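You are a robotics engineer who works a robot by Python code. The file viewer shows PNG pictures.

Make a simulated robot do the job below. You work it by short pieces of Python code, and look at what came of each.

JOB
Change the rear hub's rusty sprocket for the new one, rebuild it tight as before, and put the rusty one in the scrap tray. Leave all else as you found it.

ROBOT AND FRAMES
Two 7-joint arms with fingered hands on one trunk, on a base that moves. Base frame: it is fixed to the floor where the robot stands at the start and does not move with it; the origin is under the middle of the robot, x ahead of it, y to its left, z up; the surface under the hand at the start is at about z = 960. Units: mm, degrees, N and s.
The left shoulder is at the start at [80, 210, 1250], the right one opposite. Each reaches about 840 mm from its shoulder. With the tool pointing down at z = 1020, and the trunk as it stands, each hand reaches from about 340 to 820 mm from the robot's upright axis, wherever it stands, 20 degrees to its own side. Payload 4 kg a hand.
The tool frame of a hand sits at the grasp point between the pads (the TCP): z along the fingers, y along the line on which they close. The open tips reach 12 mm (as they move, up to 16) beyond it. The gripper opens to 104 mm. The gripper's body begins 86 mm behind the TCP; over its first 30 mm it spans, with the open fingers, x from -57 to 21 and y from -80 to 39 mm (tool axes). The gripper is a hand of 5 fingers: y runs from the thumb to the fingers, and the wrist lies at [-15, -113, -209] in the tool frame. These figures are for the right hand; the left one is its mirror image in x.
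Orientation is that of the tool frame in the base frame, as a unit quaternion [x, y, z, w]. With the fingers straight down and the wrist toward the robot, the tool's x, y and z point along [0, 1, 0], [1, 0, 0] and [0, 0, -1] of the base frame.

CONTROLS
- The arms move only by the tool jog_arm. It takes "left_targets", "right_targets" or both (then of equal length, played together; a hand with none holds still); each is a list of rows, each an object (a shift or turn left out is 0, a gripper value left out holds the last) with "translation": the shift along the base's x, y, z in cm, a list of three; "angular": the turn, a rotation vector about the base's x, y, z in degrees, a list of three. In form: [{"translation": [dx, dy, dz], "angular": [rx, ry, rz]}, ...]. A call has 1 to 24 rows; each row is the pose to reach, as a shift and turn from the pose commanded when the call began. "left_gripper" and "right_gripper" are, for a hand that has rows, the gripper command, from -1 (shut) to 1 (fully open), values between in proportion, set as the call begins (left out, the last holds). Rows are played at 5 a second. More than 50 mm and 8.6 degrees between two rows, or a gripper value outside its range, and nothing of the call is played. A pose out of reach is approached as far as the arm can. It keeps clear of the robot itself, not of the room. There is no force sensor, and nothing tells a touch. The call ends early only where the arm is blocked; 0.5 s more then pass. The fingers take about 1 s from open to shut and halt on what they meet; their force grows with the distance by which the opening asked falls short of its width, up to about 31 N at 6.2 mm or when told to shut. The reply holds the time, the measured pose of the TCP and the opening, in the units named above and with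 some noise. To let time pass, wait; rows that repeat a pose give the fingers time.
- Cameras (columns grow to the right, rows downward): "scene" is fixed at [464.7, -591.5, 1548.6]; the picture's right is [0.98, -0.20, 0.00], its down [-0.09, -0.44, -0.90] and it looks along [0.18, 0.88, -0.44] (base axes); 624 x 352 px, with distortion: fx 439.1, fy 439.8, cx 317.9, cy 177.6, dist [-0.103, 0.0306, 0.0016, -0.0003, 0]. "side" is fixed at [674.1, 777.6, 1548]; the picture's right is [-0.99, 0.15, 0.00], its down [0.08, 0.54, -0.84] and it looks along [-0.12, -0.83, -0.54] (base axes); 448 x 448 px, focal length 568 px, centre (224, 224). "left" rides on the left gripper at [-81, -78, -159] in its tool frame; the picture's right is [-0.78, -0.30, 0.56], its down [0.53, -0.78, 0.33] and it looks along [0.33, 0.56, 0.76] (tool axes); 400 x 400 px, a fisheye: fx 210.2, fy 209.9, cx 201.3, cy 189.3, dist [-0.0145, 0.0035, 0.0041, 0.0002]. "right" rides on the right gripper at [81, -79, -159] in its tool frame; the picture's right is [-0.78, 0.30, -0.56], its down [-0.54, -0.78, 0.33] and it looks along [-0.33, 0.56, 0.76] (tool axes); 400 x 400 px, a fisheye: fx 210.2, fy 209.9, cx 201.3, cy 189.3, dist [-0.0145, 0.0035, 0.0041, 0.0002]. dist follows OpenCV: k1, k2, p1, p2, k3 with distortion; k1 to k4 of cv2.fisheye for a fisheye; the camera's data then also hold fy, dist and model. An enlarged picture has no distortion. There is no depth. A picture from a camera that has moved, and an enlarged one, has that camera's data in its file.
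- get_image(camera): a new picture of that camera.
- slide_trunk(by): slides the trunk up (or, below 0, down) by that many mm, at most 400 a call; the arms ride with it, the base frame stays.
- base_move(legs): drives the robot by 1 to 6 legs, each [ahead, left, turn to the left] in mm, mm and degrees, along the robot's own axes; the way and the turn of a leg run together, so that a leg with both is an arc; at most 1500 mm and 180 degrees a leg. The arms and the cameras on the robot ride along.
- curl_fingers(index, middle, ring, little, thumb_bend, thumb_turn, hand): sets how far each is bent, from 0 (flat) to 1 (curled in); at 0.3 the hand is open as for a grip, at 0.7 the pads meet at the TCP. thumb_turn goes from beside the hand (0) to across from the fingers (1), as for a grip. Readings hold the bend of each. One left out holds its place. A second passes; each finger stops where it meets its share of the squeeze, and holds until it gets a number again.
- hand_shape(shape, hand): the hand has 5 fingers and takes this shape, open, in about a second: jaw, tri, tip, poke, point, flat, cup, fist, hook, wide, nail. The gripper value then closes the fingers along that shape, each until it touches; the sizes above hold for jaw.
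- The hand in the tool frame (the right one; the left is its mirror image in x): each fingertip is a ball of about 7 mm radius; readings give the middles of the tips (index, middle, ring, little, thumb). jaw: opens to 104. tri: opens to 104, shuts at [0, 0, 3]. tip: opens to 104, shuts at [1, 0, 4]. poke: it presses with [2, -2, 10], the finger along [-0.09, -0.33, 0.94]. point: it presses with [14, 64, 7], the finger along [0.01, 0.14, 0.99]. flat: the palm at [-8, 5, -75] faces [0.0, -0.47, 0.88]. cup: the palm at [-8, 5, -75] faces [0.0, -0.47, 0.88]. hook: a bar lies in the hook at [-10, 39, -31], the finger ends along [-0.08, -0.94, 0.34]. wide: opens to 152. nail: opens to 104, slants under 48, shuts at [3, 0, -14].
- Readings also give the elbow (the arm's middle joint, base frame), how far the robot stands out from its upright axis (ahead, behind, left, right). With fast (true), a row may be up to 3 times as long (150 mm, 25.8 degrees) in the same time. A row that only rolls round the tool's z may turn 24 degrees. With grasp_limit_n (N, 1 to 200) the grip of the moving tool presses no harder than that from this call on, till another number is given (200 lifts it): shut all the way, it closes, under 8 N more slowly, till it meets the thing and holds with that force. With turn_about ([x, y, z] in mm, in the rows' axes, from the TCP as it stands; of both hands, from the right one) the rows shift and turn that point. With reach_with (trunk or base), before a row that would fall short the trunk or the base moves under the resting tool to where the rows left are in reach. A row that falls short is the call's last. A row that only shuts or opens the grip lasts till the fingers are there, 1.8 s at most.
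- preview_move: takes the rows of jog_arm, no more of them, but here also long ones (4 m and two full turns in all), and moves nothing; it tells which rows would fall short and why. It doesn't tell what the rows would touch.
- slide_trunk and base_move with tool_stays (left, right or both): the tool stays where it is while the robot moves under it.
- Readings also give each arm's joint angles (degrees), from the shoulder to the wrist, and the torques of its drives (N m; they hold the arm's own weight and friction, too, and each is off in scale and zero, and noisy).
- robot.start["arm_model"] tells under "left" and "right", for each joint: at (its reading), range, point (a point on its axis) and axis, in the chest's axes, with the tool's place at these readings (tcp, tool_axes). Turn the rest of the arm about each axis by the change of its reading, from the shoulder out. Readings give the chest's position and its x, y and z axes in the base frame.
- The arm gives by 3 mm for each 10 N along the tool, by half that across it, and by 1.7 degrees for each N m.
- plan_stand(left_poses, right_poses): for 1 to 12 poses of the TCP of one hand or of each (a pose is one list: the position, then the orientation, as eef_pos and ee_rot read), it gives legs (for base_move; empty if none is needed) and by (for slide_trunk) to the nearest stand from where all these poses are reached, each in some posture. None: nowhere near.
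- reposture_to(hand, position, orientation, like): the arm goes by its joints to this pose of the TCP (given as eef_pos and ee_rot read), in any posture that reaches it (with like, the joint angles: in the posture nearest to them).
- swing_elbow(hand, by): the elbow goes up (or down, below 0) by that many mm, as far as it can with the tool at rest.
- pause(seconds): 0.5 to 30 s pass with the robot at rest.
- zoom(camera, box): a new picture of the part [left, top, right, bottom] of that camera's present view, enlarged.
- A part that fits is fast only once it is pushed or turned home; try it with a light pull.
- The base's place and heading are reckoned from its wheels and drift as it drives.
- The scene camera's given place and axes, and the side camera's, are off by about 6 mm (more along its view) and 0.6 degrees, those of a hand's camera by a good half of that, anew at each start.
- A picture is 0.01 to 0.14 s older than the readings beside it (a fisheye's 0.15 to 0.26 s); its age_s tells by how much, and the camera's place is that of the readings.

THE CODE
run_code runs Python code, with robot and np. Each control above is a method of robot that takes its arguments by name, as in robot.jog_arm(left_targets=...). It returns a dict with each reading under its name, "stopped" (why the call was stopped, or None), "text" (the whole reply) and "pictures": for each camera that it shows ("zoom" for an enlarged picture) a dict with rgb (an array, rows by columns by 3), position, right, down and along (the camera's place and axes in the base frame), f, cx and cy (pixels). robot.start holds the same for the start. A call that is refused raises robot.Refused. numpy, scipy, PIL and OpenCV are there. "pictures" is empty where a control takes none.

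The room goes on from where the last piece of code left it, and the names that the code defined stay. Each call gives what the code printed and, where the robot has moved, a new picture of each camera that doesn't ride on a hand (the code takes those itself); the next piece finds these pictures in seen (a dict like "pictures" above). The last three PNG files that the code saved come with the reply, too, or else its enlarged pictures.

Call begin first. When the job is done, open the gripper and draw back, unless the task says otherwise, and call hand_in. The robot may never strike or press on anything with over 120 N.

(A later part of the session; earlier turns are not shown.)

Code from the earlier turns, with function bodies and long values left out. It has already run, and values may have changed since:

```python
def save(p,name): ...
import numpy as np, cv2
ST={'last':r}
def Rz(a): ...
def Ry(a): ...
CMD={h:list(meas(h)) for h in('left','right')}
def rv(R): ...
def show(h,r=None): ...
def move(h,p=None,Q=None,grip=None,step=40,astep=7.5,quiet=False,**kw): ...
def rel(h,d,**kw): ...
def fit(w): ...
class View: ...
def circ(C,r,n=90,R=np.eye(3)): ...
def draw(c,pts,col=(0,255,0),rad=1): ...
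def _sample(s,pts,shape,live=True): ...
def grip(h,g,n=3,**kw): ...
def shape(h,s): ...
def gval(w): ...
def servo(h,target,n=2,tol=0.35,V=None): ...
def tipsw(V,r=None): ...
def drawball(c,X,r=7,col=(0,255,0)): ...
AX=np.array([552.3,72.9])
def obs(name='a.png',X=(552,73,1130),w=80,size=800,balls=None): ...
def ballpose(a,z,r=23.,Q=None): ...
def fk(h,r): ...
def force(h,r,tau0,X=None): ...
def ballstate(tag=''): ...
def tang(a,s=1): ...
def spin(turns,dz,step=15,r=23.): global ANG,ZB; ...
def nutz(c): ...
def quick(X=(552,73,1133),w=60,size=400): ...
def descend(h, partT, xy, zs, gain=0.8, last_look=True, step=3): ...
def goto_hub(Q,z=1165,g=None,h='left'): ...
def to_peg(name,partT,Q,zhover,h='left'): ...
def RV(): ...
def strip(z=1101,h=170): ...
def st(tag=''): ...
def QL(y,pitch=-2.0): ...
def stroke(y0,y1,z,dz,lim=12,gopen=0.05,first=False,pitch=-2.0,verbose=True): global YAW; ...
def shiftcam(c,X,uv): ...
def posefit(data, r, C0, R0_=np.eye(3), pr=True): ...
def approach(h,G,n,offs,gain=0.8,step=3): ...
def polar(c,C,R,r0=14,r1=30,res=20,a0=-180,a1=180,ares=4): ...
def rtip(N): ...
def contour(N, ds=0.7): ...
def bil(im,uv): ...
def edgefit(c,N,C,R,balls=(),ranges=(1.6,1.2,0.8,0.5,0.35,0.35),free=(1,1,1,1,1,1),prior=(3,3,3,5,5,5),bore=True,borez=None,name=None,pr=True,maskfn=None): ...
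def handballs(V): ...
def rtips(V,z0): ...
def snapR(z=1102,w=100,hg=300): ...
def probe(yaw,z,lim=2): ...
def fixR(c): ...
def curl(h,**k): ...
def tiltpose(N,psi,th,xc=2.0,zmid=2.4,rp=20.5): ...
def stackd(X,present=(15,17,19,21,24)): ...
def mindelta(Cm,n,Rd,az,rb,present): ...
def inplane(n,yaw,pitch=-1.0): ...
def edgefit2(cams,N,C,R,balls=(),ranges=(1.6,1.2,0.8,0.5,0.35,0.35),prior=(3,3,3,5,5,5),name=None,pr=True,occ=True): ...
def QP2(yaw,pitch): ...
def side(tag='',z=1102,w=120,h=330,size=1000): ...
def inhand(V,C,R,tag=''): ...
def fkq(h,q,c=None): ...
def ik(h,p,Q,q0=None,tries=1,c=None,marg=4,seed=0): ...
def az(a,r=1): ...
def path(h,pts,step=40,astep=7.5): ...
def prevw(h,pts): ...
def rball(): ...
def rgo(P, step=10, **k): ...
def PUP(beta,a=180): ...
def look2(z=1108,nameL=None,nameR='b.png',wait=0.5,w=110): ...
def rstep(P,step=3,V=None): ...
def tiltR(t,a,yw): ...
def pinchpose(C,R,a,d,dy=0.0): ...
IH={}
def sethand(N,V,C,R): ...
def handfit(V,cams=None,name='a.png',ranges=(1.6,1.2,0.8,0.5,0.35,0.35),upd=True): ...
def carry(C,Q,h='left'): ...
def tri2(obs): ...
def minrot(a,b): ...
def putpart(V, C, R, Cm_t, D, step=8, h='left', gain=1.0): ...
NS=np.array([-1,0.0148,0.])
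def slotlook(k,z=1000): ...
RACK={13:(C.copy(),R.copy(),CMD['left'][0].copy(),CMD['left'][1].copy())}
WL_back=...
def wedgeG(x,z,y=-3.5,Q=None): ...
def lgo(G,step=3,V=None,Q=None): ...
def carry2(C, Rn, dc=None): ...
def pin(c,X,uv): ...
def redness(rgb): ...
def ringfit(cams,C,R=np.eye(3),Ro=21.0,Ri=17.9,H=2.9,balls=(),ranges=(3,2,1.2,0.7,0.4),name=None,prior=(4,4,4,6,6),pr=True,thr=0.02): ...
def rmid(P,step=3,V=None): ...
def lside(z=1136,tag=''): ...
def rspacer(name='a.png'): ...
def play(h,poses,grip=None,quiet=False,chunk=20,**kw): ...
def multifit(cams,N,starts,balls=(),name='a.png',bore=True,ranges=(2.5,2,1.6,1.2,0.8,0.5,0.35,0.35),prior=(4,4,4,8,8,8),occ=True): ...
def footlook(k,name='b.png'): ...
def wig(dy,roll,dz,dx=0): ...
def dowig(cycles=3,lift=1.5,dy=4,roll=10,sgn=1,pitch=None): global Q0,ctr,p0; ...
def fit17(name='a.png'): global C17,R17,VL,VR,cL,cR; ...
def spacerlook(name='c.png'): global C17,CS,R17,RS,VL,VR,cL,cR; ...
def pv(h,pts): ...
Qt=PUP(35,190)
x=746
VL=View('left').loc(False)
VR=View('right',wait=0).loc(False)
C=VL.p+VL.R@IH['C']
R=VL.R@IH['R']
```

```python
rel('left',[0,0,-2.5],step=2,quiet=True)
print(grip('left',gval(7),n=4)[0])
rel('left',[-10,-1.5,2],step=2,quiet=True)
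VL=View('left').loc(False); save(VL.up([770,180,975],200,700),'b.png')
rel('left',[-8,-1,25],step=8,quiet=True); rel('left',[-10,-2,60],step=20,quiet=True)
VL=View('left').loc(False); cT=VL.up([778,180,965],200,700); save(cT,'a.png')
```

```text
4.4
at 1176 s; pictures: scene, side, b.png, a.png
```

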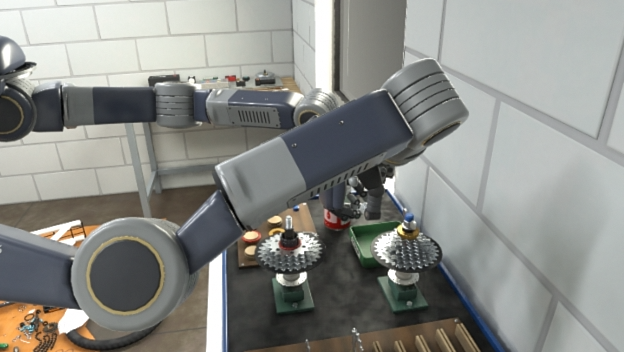

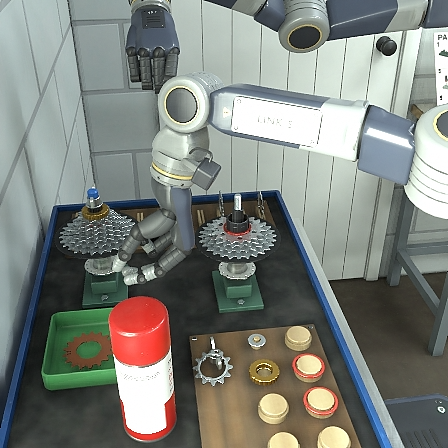

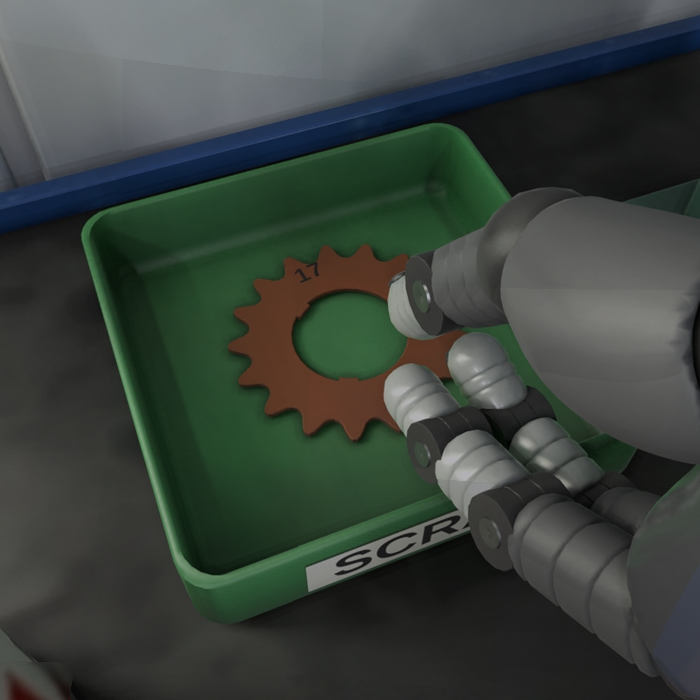

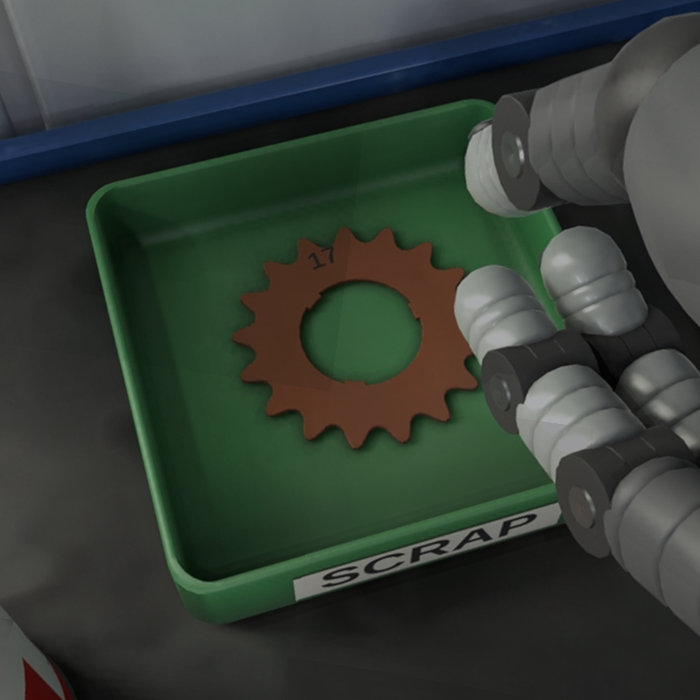

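```python
print(WL_back, RACK)
QO=QP2(90,-20)
for P_ in ([660,-290,1100],[640,-300,1120]): print(pv('right',[([640,-290,1230],QO),(P_,QO)]))
QV=QP2(-0.85,0)
ptsL=[([600,170,1200],PUP(30,185)),([500,80,1215],PUP(30,180)),([495,60,1220],QP2(-140,35)),([495,30,1220],QP2(-100,10)),([520,-40,1200],QP2(-50,0)),([620,-127,1130],QV),([626,-127,1030],QV)]
print(pv('left',ptsL))
```

```text
[([490, -40, 1200], array([[ 0.77,  0.64,  0.  ],
       [ 0.64, -0.77,  0.  ],
       [ 0.  ,  0.  , -1.  ]])), ([495, 30, 1220], array([[ 0.98, -0.17,  0.03],
       [-0.17, -0.97,  0.17],
       [ 0.  , -0.17, -0.98]])), ([495, 60, 1220], array([[ 0.64, -0.63,  0.44],
       [-0.77, -0.53,  0.37],
       [ 0.  , -0.57, -0.82]])), ([485, 75, 1190], array([[-0.  , -0.5 ,  0.87],
       [-1.  ,  0.  , -0.  ],
       [ 0.  , -0.87, -0.5 ]])), ([492, 73, 1125], array([[-0.  , -0.47,  0.88],
       [-1.  ,  0.  , -0.  ],
       [ 0.  , -0.88, -0.47]]))] {13: (array([ 472.85, -128.37,  996.61]), array([[-0.  , -0.01, -1.  ],
       [-0.34, -0.94,  0.01],
       [-0.94,  0.34, -0.  ]]), array([ 474.56, -125.51, 1021.04]), array([[-0.02,  0.99,  0.1 ],
       [ 1.  ,  0.02,  0.  ],
       [-0.  ,  0.1 , -1.  ]])), 15: (array([ 549.36, -125.87,  998.81]), array([[-0.02, -0.04, -1.  ],
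       [ 0.11, -0.99,  0.03],
       [-0.99, -0.11,  0.03]]), array([ 551.81, -128.53, 1027.43]), array([[ 0.03,  1.  ,  0.08],
       [ 1.  , -0.03, -0.  ],
       [ 0.  ,  0.08, -1.  ]]))}
right hand would fall short: row 1, 2 (row 1: joint 4 at its end (1 is at the shoulder); short by 70.0 mm and 3.0 degrees; no clear posture reaches the last pose from here; it does with the base 200.0 mm ahead and 0.0 to the left; it does with the tool turned by [0.0, -28.0, -10.0] degrees about the base axes; with reach_with th
right hand would fall short: row 1, 2 (row 1: joint 4 at its end (1 is at the shoulder); short by 70.0 mm and 3.0 degrees; no clear posture reaches the last pose from here; it does with the base 100.0 mm ahead and 0.0 to the left; it does with the tool turned by [0.0, -28.0, -10.0] degrees about the base axes; with reach_with th
every row is in reach
at 1176 s; pictures: scene, side
```

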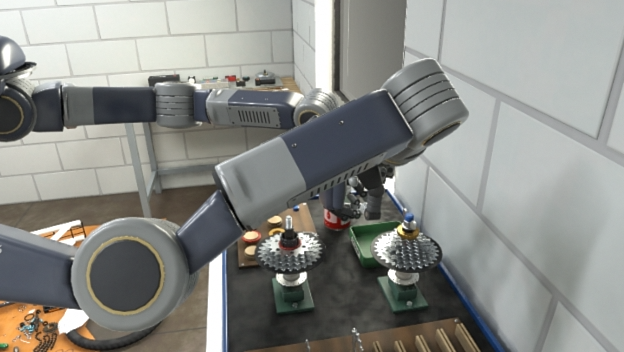

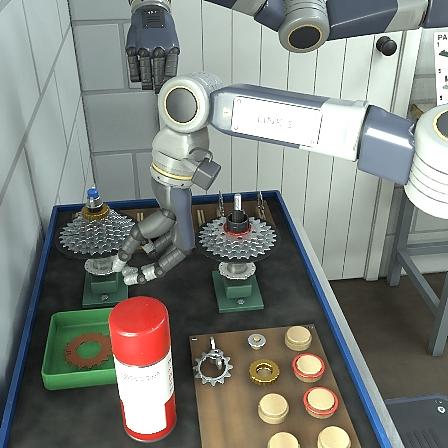

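```python
shape('right','poke')
ptsR=[([580,-200,1230],QP2(80,-15)),([570,-330,1200],QP2(65,-25)),([570,-330,1100],QP2(65,-25))]
t=pv('right',ptsR); print(t)
if 'every row' in t:
    play('right',path('right',ptsR,step=35),quiet=True); show('right')
    play('left',path('left',ptsL[:5]+[([620,-127,1130],QV),([626,-127,1075],QV)],step=35),grip=gval(22),quiet=True); show('left')
    VL=View('left').loc(False); VR=View('right',wait=0).loc(False); print(len(VL.obs),len(VR.obs),VL.p,VR.p)
    cL=VL.up([625,-127,1008],110,700); cR=VR.up([625,-127,1008],110,700); save(cL,'a.png'); save(cR,'b.png')
```

```text
every row is in reach
right t 1180.7 pos [ 569.3 -330.7 1101.4] err [-0.7 -0.7  1.4] roterr [-0.21  0.36  0.11] w 0.2 J [45.3, 55.7, -22.5, 51.6, -97.8, 98.7, 101.8] stop None
left t 1189.5 pos [ 626.9 -130.  1076.7] err [ 0.9 -3.   1.7] roterr [0.08 0.08 0.04] w 20.4 J [-14.5, 86.8, -98.1, 44.8, 58.9, -65.0, 68.9] stop None
3 2 [ 627.28 -130.31 1075.91] [ 569.35 -330.8  1101.17]
at 1190 s; pictures: scene, side, a.png, b.png
```

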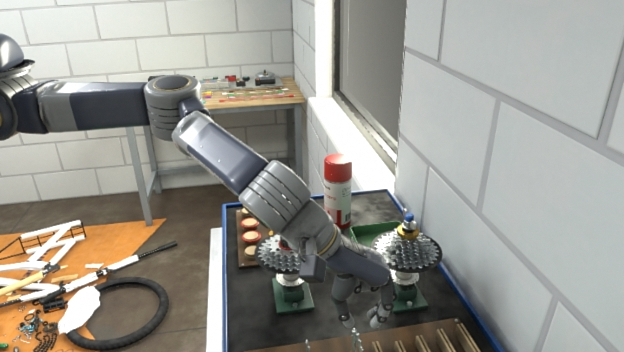

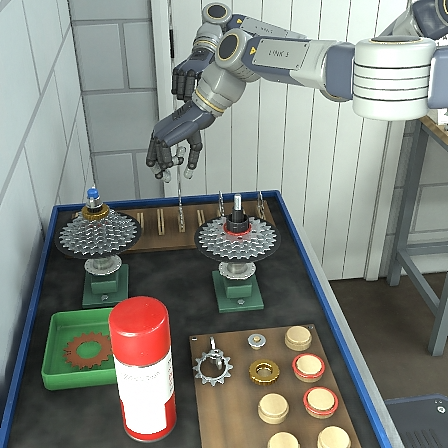

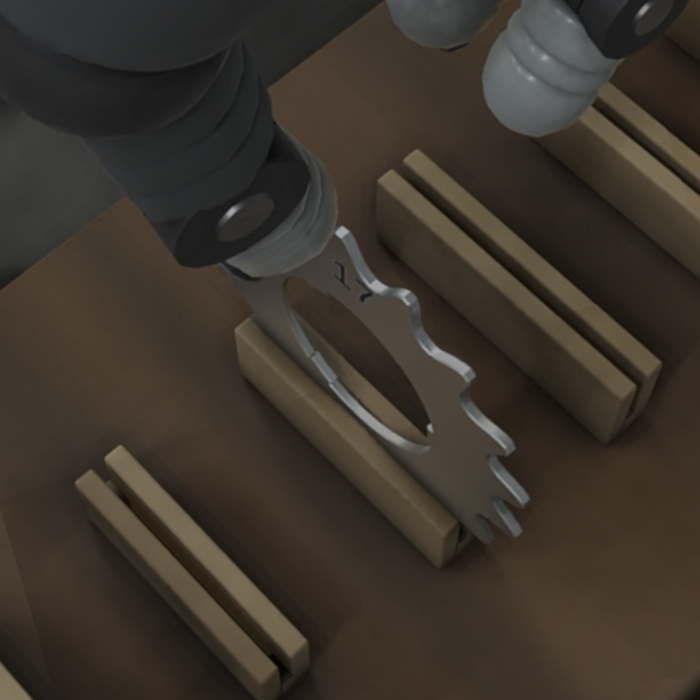

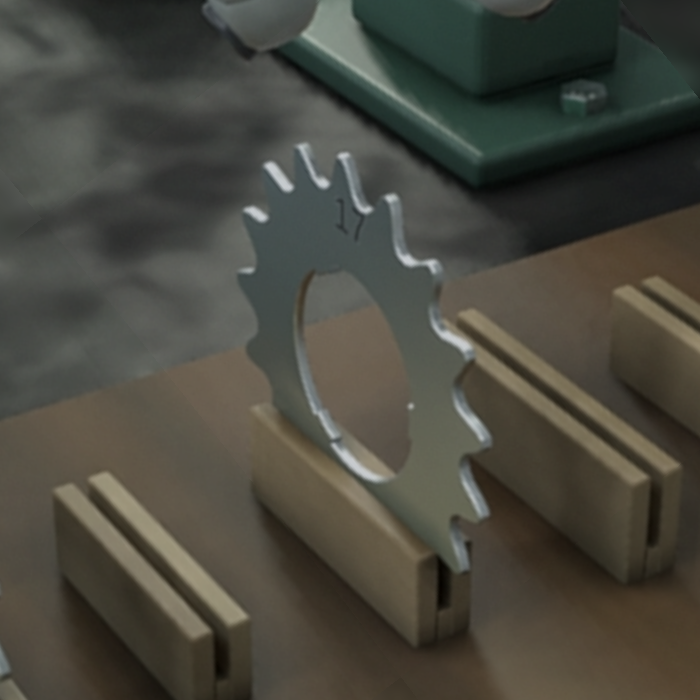

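```python
def rackR(spin):
    n=np.array(NS)/np.linalg.norm(NS); ex=np.array([0,0,1.]); return np.c_[ex,np.cross(n,ex),n]@Rz(spin)
starts=[(np.array([625.,-127+dy,1004+dz]),rackR(s)) for dy in(-1.5,1.5) for dz in(-1.5,1.5) for s in (-5,0,5)]
CN,RN=multifit([cL,cR],17,starts,balls=handballs(VL))
print(RN.round(3), rv(rackR(0).T@RN))
```

```text
scores [751, 750, 750, 750, 750, 749, 748, 748, 748, 746, 454, 453]
fit2 N 17 C [ 624.77 -127.82 1004.19] off [  72.47 -200.72] tilt 90.0 low az 179 yaw -0.6 [(372, 319), (453, 427)]
[[-0.    0.02 -1.  ]
 [ 0.    1.    0.02]
 [ 1.   -0.   -0.  ]] [-0.06 -0.02  0.17]
at 1190 s; pictures: a.png
```

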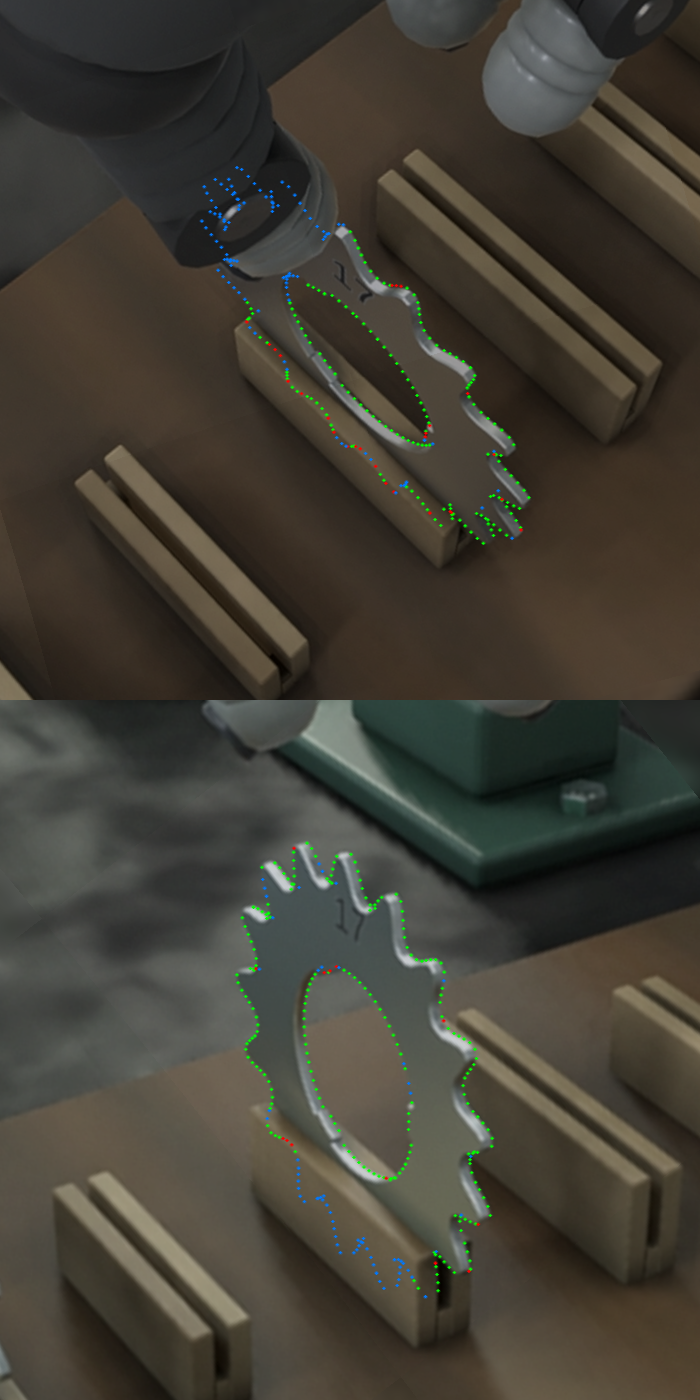

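```python
def pinchT(C,R,phi,d,yoff=-0.9,roll=0.0):
    n=R[:,2]; Cm=C-0.875*n; e=R@np.array([np.cos(np.radians(phi)),np.sin(np.radians(phi)),0])
    z=-e; y=-n; Q=np.c_[np.cross(y,z),y,z]@Rz(roll)
    return Cm-Q@np.array([0,yoff,d+3.3]),Q,e
G,Qg,e_=pinchT(CN,RN,20,29.5,roll=-2)
print(G,Qg.T@RN[:,2])
t=pv('left',[(G+e_*25,Qg),(G,Qg),(G+[0,0,60],Qg)]); print(t)
if 'every row' in t:
    dcl=CMD['left'][0]-VL.p
    move('left',G+e_*25+dcl,Qg,step=10,astep=5,quiet=True)
    V=approach('left',G,e_,[8,0])
    VL=V; VR=View('right',wait=0).loc(False)
    cL=VL.up(CN+[0,0,8],110,700); cR=VR.up(CN+[0,0,8],110,700)
    C,R=edgefit2([cL,cR],17,CN,RN,balls=handballs(VL),name='a.png'); inhand(VL,C,R)
```

```text
[ 626.72 -116.51 1034.97] [ 0.03 -1.    0.  ]
every row is in reach
 at [ 627.64 -106.22 1057.69] n 4 lat [-0.79 -1.71  0.63] ax -16.88
 at [ 626.5  -114.21 1042.41] n 4 lat [ 0.26  0.38 -0.14] ax -7.78
 end [ 627.17 -116.94 1036.45] off [ 0.45 -0.43  1.48] cmd-true [-2.16  2.8  -1.67]
fit2 N 17 C [ 624.69 -128.01 1004.37] off [  72.39 -200.91] tilt 90.0 low az 179 yaw -0.7 [(360, 320), (405, 387)]
 centre in tool [ 0.74 -1.45 33.95] n in tool [ 0.04 -1.   -0.  ] delta [-19.98 -18.62  17.33] r [31.47 31.76 30.37]
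at 1197 s; pictures: scene, side, a.png
```

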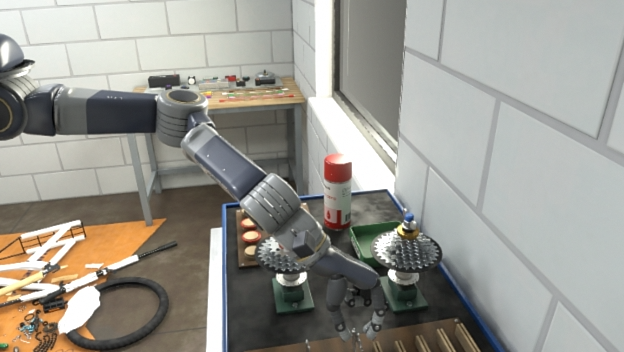

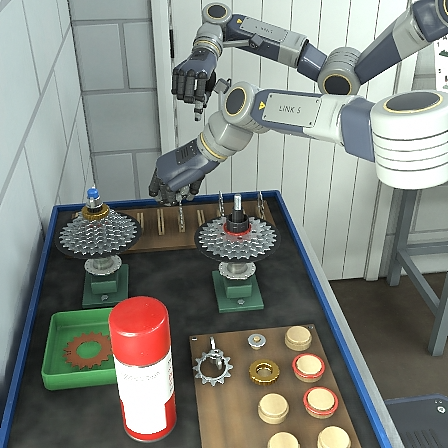

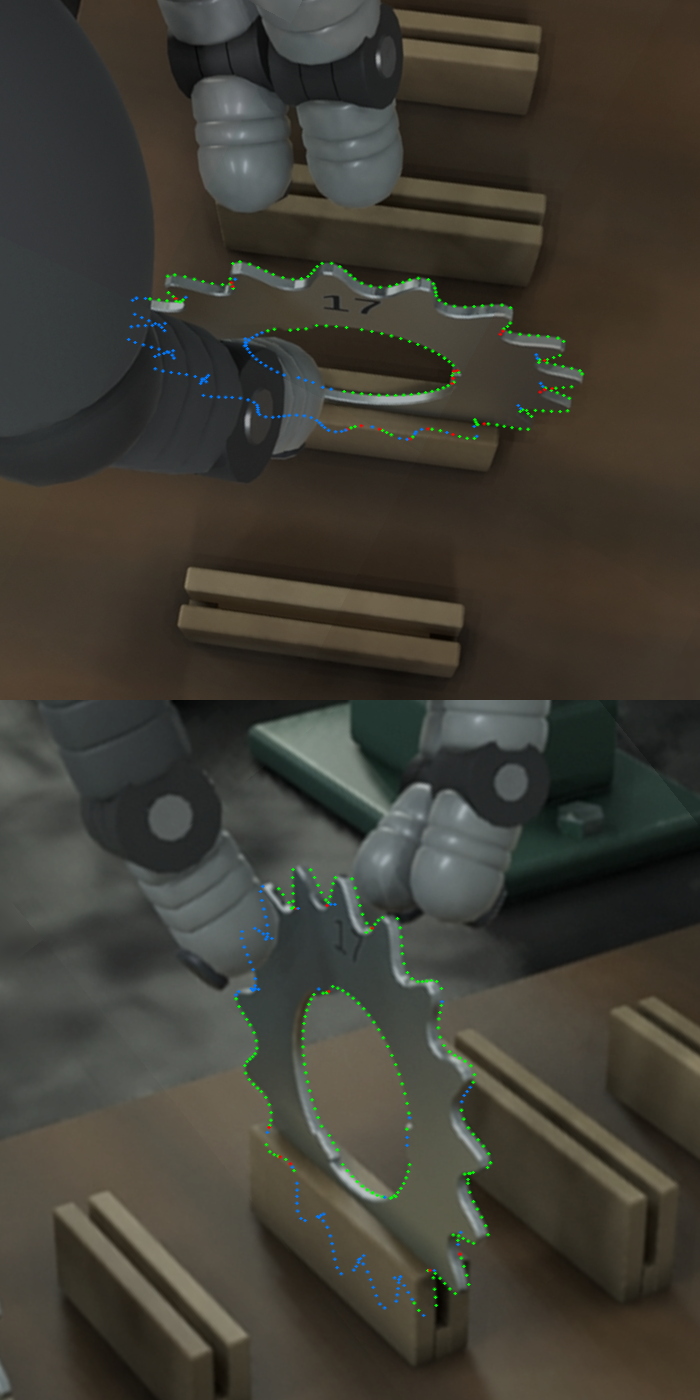

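```python
rel('left',[-0.3,0,-1.2],quiet=True)
print(grip('left',gval(7),n=4)[0])
VL=View('left').loc(False); inhand(VL,C,R)
print(grip('left',-1,n=4,grasp_limit_n=10))
VL=View('left').loc(False); VR=View('right',wait=0).loc(False)
cL=VL.up(CN+[0,0,8],110,700); cR=VR.up(CN+[0,0,8],110,700)
C,R=edgefit2([cL,cR],17,C,R,balls=handballs(VL),name='a.png'); inhand(VL,C,R); sethand(17,VL,C,R)
```

```text
7.8
 centre in tool [ 0.01 -0.93 32.85] n in tool [ 0.04 -1.   -0.  ] delta [-12.83 -10.88   9.5 ] r [29.97 29.27 29.94]
(0.0, array([[ -8.8,   6.6,   3.7],
       [  8.8,   6.3,   4.3],
       [ 24.3,  -7.4, -60.8],
       [ 36.6,  -8.1, -67.2],
       [  0.8,  -5.2,   3.3]]))
fit2 N 17 C [ 625.2  -127.54 1003.93] off [  72.9  -200.44] tilt 89.9 low az 178 yaw -1.3 [(218, 141), (332, 263)]
 centre in tool [ 0.5  -0.41 32.93] n in tool [ 0.05 -1.   -0.01] delta [-7.22 -5.99  5.08] r [30.63 29.96 29.59]
at 1201 s; pictures: scene, side, a.png
```

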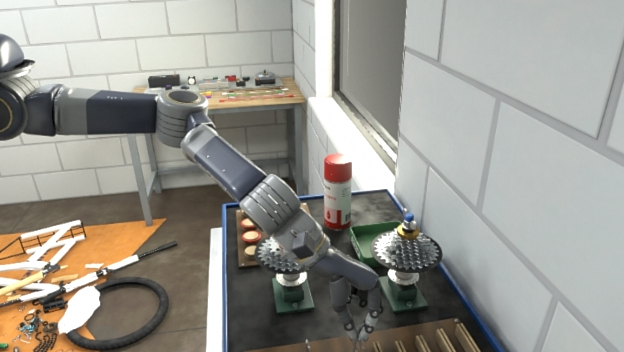

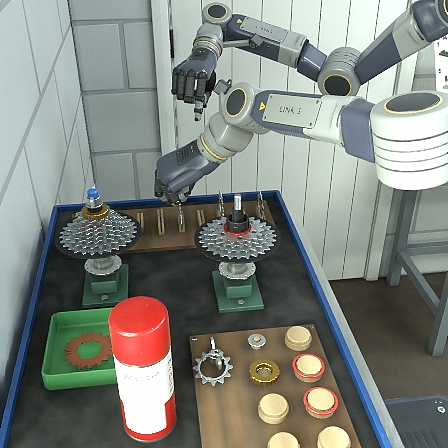

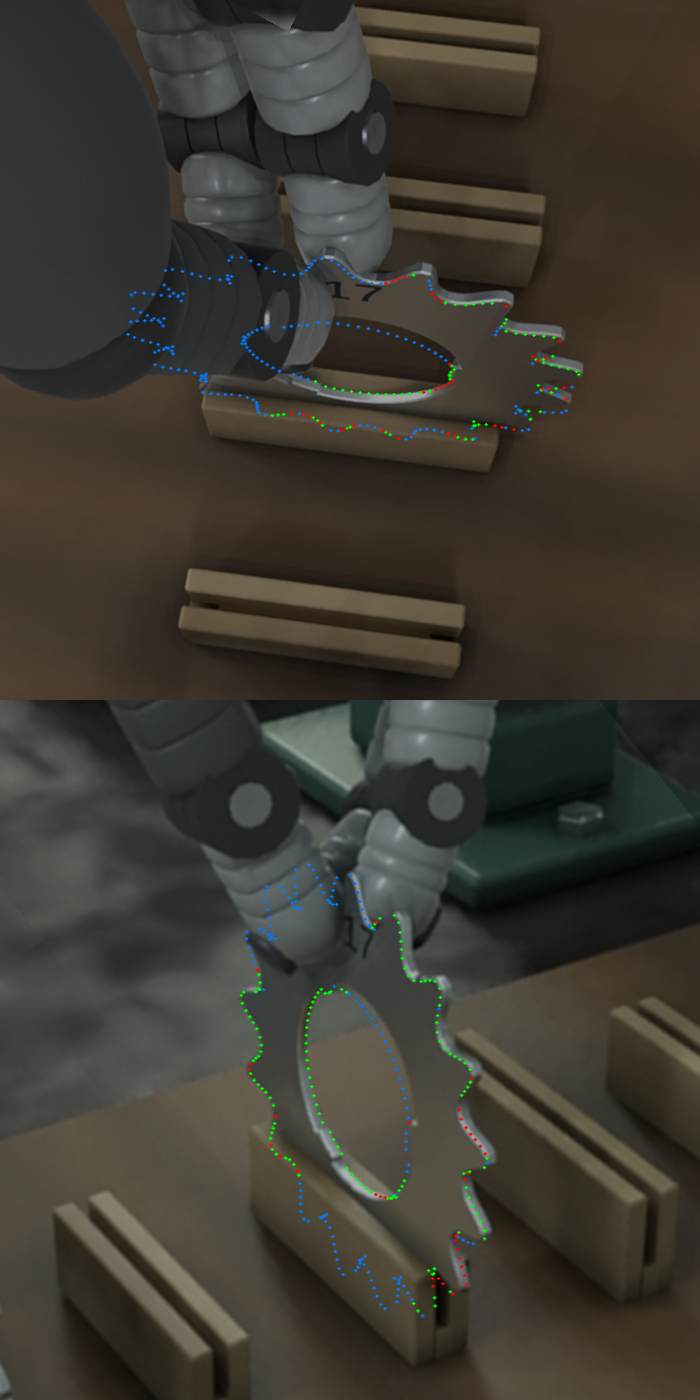

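```python
rel('left',[0,0,8],step=2,quiet=True); rel('left',[0,0,30],step=5,quiet=True)
VL=View('left').loc(False); VR=View('right',wait=0).loc(False); C=VL.p+VL.R@IH['C']; R=VL.R@IH['R']
cL=VL.up(C,110,700); cR=VR.up(C,110,700)
starts=[(C+R@[0,0,dz],R@Ry(a)) for dz in (-1.5,0,1.5) for a in (-3,0,3)]
C,R=multifit([cL,cR],17,starts,balls=handballs(VL)); inhand(VL,C,R); sethand(17,VL,C,R)
```

```text
scores [717, 715, 491, 486, 470, 467, 466, 464, 254]
fit2 N 17 C [ 625.34 -127.77 1041.8 ] off [  73.04 -200.67] tilt 87.1 low az -179 yaw 0.8 [(310, 281), (454, 436)]
 centre in tool [ 0.24 -0.19 32.57] n in tool [-0.01 -1.   -0.04] delta [-5.61 -5.88  6.06] r [30.49 30.22 29.07]
at 1204 s; pictures: scene, side, a.png
```

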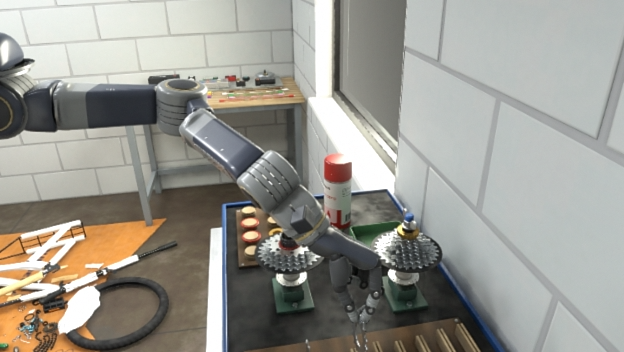

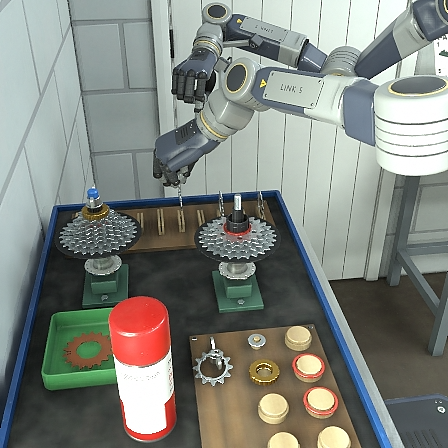

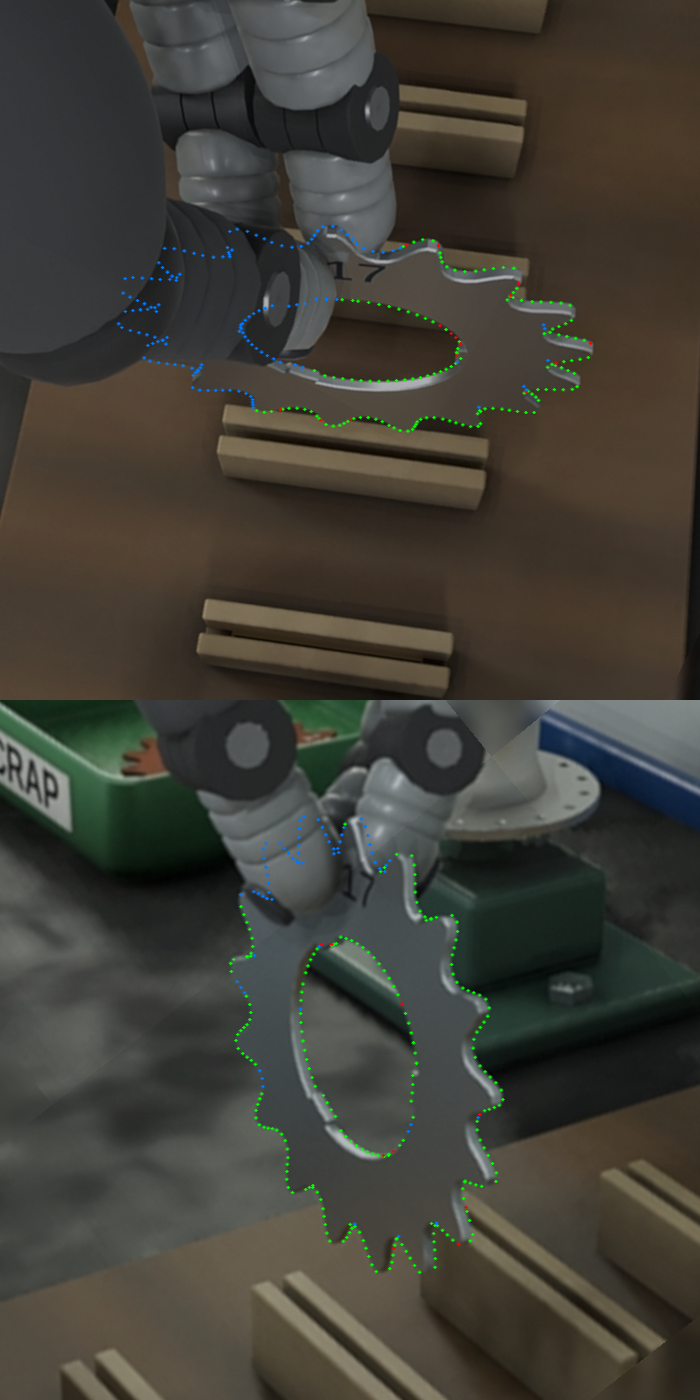

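```python
DC=np.array([2.5,1.0,-0.8])
Rn=tiltR(12,0,159.8)
pA,QA=carry2([AX[0],AX[1],1165],Rn)
pts=[([620,-127,1140],QV),([520,-40,1210],QP2(-50,0)),([495,30,1230],QP2(-100,10)),([495,60,1230],QP2(-140,35)),([500,75,1200],PUP(30,180)),(pA,QA)]
t=pv('left',pts+[carry2([AX[0],AX[1],1100],Rn)]); print(t)
if 'every row' in t:
    play('left',path('left',pts,step=30,astep=6),quiet=True); show('left')
    VL=View('left').loc(False); C,R=handfit(VL)
```

```text
left hand would fall short: row 5, 6 (row 5: joint 6, 7 at its end (1 is at the shoulder); short by 6.0 mm and 60.0 degrees; another posture of the arm reaches the last pose; with reach_with the robot looks for a place from which the rows are in reach)
at 1204 s; pictures: scene, side
```

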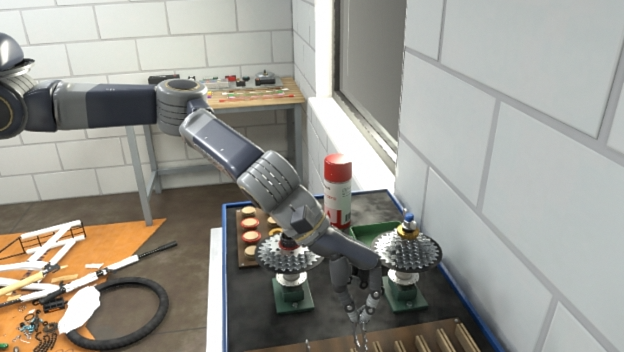

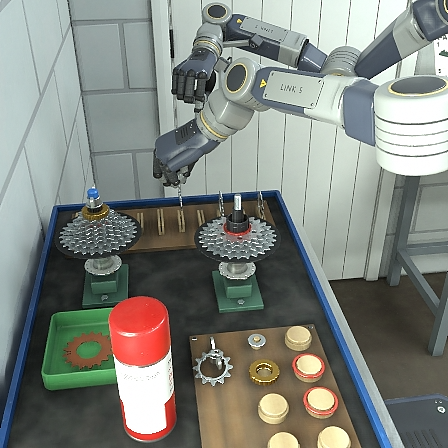

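```python
show('left'); print(ST['last']['left_elbow'], [ (j['range']) for j in robot.start['arm_model']['left']['joints']] if 'joints' in robot.start['arm_model']['left'] else robot.start['arm_model']['left'].keys())
base=[([620,-127,1140],QV)]
print(pv('left',base+WL_back))
print(pv('left',base+[([490,-127,1140],QV)]+WL_back))
print(pv('left',base+[([520,-40,1210],QP2(-50,0)),([495,30,1220],QP2(-100,10)),([495,60,1220],QP2(-140,35)),([485,75,1190],PUP(30,180)),(pA,QA)]))
print(pv('left',base+[([520,-40,1210],QP2(-50,0)),([495,30,1220],QP2(-100,10)),([495,60,1210],QP2(-140,25)),([495,75,1200],PUP(50,180)),([495,75,1190],PUP(30,180)),(pA,QA)]))
```

```text
left t 1204.5 pos [ 626.6 -117.2 1072.2] err [ 1.89 -3.06  0.62] roterr [-0.02 -0.01 -0.02] w 0.0 J [1.3, 81.9, -94.1, 60.4, 55.4, -51.2, 80.0] stop None
[374.5, 236.2, 1305.2] dict_keys(['at', 'range', 'point', 'axis', 'slides', 'tcp', 'tool_axes'])
left hand would fall short: row 5, 6 (row 5: joint 6, 7 at its end (1 is at the shoulder); short by 6.0 mm and 60.0 degrees; another posture of the arm reaches the last pose; with reach_with the robot looks for a place from which the rows are in reach)
left hand would fall short: row 6, 7 (row 6: joint 6, 7 at its end (1 is at the shoulder); short by 6.0 mm and 60.0 degrees; another posture of the arm reaches the last pose; with reach_with the robot looks for a place from which the rows are in reach)
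left hand would fall short: row 5, 6 (row 5: joint 6, 7 at its end (1 is at the shoulder); short by 6.0 mm and 60.0 degrees; another posture of the arm reaches the last pose; with reach_with the robot looks for a place from which the rows are in reach)
left hand would fall short: row 5, 6, 7 (row 5: joint 6, 7 at its end (1 is at the shoulder); short by 3.0 mm and 76.0 degrees; another posture of the arm reaches the last pose; with reach_with the robot looks for a place from which the rows are in reach)
at 1204 s; pictures: scene, side
```

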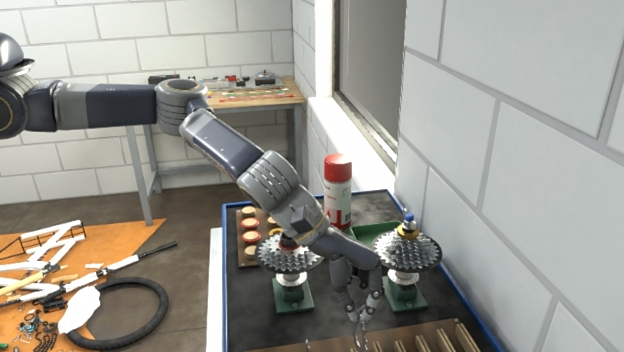

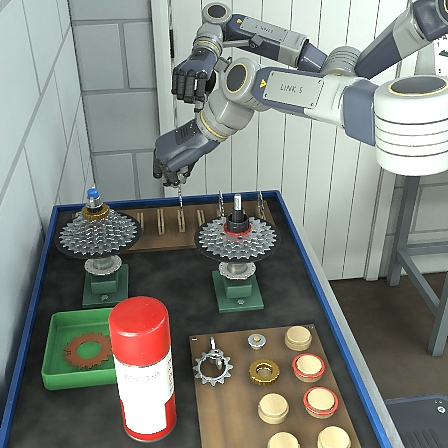

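```python
play('left',path('left',pts[:3],step=30,astep=6),quiet=True); show('left')
t=pv('left',pts[3:]+[carry2([AX[0],AX[1],1100],Rn)]); print(t)
if 'every row' in t:
    play('left',path('left',pts[3:],step=30,astep=6),quiet=True); show('left')
    VL=View('left').loc(False); C,R=handfit(VL)
```

```text
left t 1209.9 pos [ 497.5   27.8 1230.4] err [ 2.5 -2.2  0.4] roterr [0.03 0.16 0.23] w 0.0 J [20.3, 94.7, -71.9, 70.1, 108.5, -90.2, -46.1] stop None
every row is in reach
left t 1214.1 pos [ 524.    71.1 1171.4] err [ 1.01 -2.97  0.31] roterr [-0.15  0.04 -0.12] w 0.0 J [24.9, 97.4, -96.7, 111.0, 55.1, -80.7, -88.5] stop None
fit2 N 17 C [ 556.16   72.2  1166.02] off [ 3.86 -0.7 ] tilt 13.1 low az -7 yaw 159.7 [(292, 189)]
 centre in tool [-0.46  0.17 31.62] n in tool [ 0.01 -1.   -0.02] delta [-5.93 -5.31  6.99] r [29.72 29.33 28.79]
 spin in hand [-1.2 -1.4  1. ]
at 1215 s; pictures: scene, side, a.png
```

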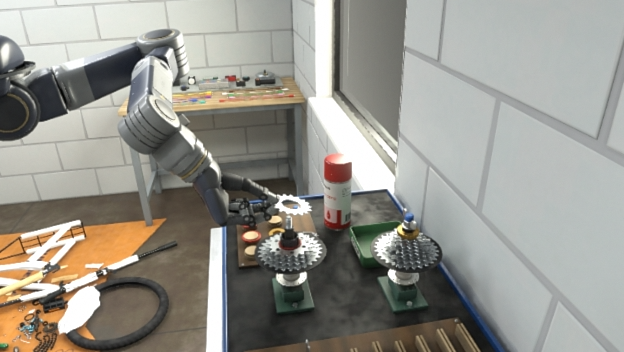

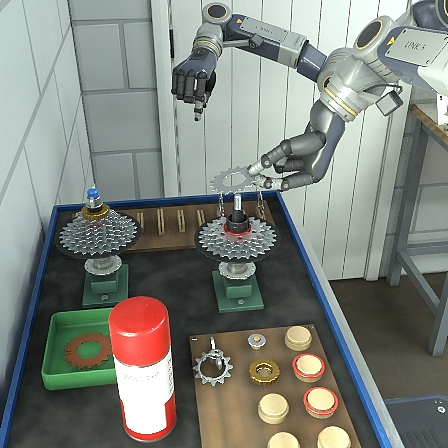

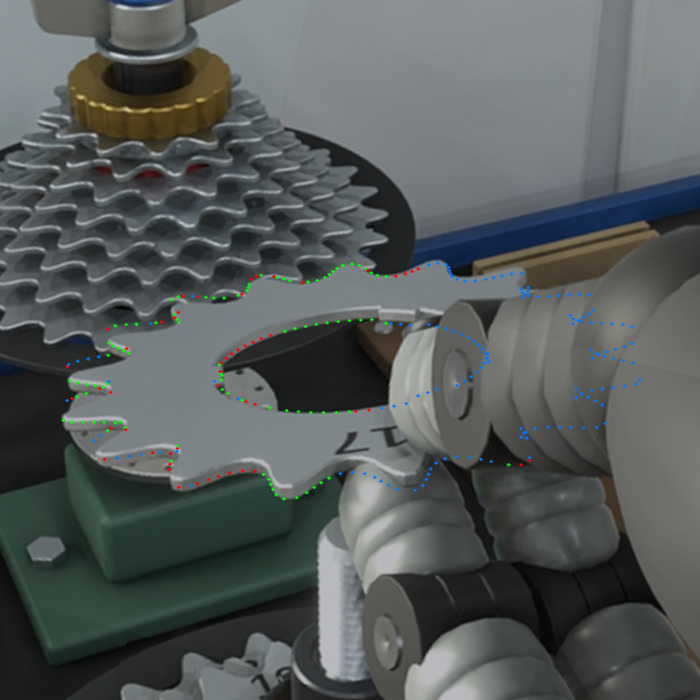

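```python
IH['C']=np.array([0.24,-1.05,32.57]) if False else IH['C']
rel('left',[-3.5,0.7,-15],step=8,quiet=True); rel('left',[0,0,-30],step=8,quiet=True)
QR=QP2(90,-45)
ptsR=[([570,-330,1200],QP2(65,-25)),([590,-150,1220],QP2(85,-35)),([618,60,1200],QR),([612,70,1120],QR)]
t=pv('right',ptsR); print(t)
if 'every row' in t:
    play('right',path('right',ptsR,step=30),quiet=True); show('right')
    VL=View('left').loc(False); VR=View('right',wait=0).loc(False); C=VL.p+VL.R@IH['C']; R=VL.R@IH['R']
    cL=VL.up(C-[0,0,8],105,700); cR=VR.up(C-[0,0,8],110,950,hgt=560)
    starts=[(C+R@[dx,0,dz],R@Ry(a)) for dz in (-1,1) for dx in (-1,1) for a in (-2,2)]
    C,R=multifit([cL,cR],17,starts,balls=handballs(VL)); inhand(VL,C,R); sethand(17,VL,C,R); print(len(VL.obs),len(VR.obs))
```

```text
every row is in reach
right t 1222.5 pos [ 608.8   70.6 1122.3] err [-3.2  0.6  2.3] roterr [-0.33  0.04 -0.11] w 0.2 J [-0.1, 58.6, -18.7, 33.4, -82.6, 79.8, 92.0] stop None
scores [411, 408, 407, 405, 405, 405, 404, 343]
fit2 N 17 C [ 553.76   74.32 1120.85] off [1.46 1.42] tilt 15.0 low az 5 yaw 159.9 [(252, 158), (381, 250)]
 centre in tool [-0.02  0.21 32.59] n in tool [-0.03 -1.    0.01] delta [-6.52 -6.57  6.01] r [30.64 30.51 29.97]
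2 0
at 1223 s; pictures: scene, side, a.png
```

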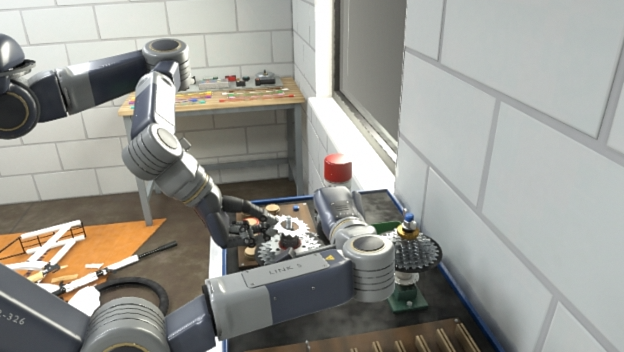

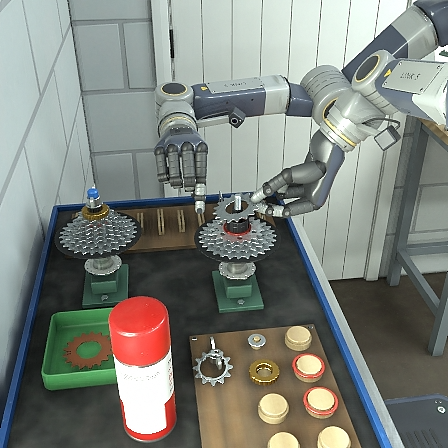

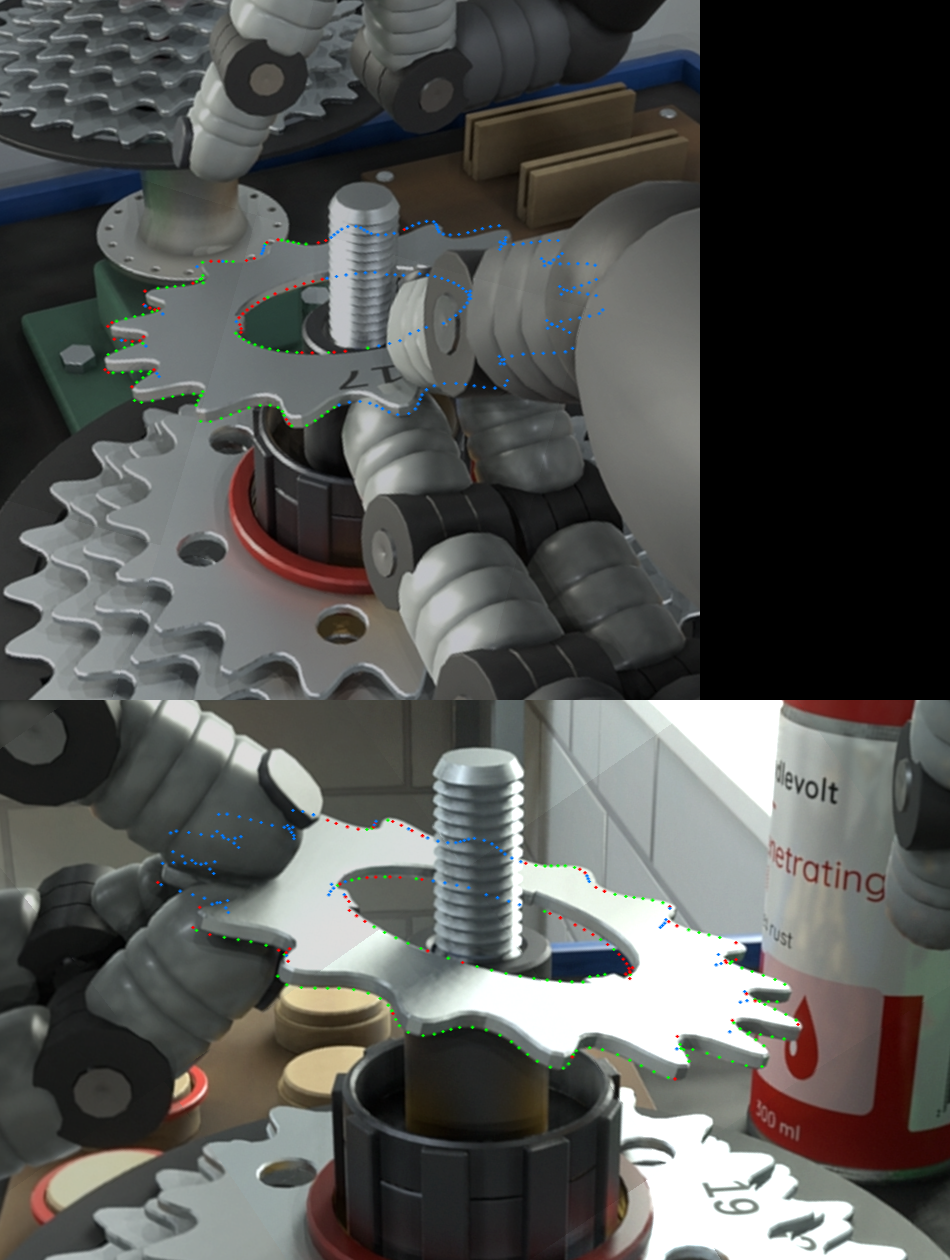

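```python
rel('right',[-3,0,-22],step=8,quiet=True)
putpart(VL,C,R,[AX[0]+0.5,AX[1],1108],tiltR(12,0,159.8)@R.T,step=4)
def hubmodel():
    P=[circ([*AX,1140.1],3.9,24),circ([*AX,1117.8],8.1,36),circ([*AX,1101],14.6,60)]
    for k in range(9):
        for s in (-1,1):
            a=-90.2+40*k+20+s*8.8; P.append(np.array([[*(AX+17.05*az(a)[:2]),z] for z in np.linspace(1088,1100.5,10)]))
    return np.vstack(P)
VL=View('left').loc(False); VR=View('right',wait=0).loc(False); print(len(VL.obs),len(VR.obs))
cL=VL.up([*AX,1112],80,800); cR=VR.up([*AX,1112],80,800)
for c,nm in((cL,'a.png'),(cR,'b.png')):
    d=dict(c); d['rgb']=c['rgb'].copy(); draw(d,hubmodel(),(0,255,0)); save(d,nm)
```

```text
2 0
at 1226 s; pictures: scene, side, a.png, b.png
```

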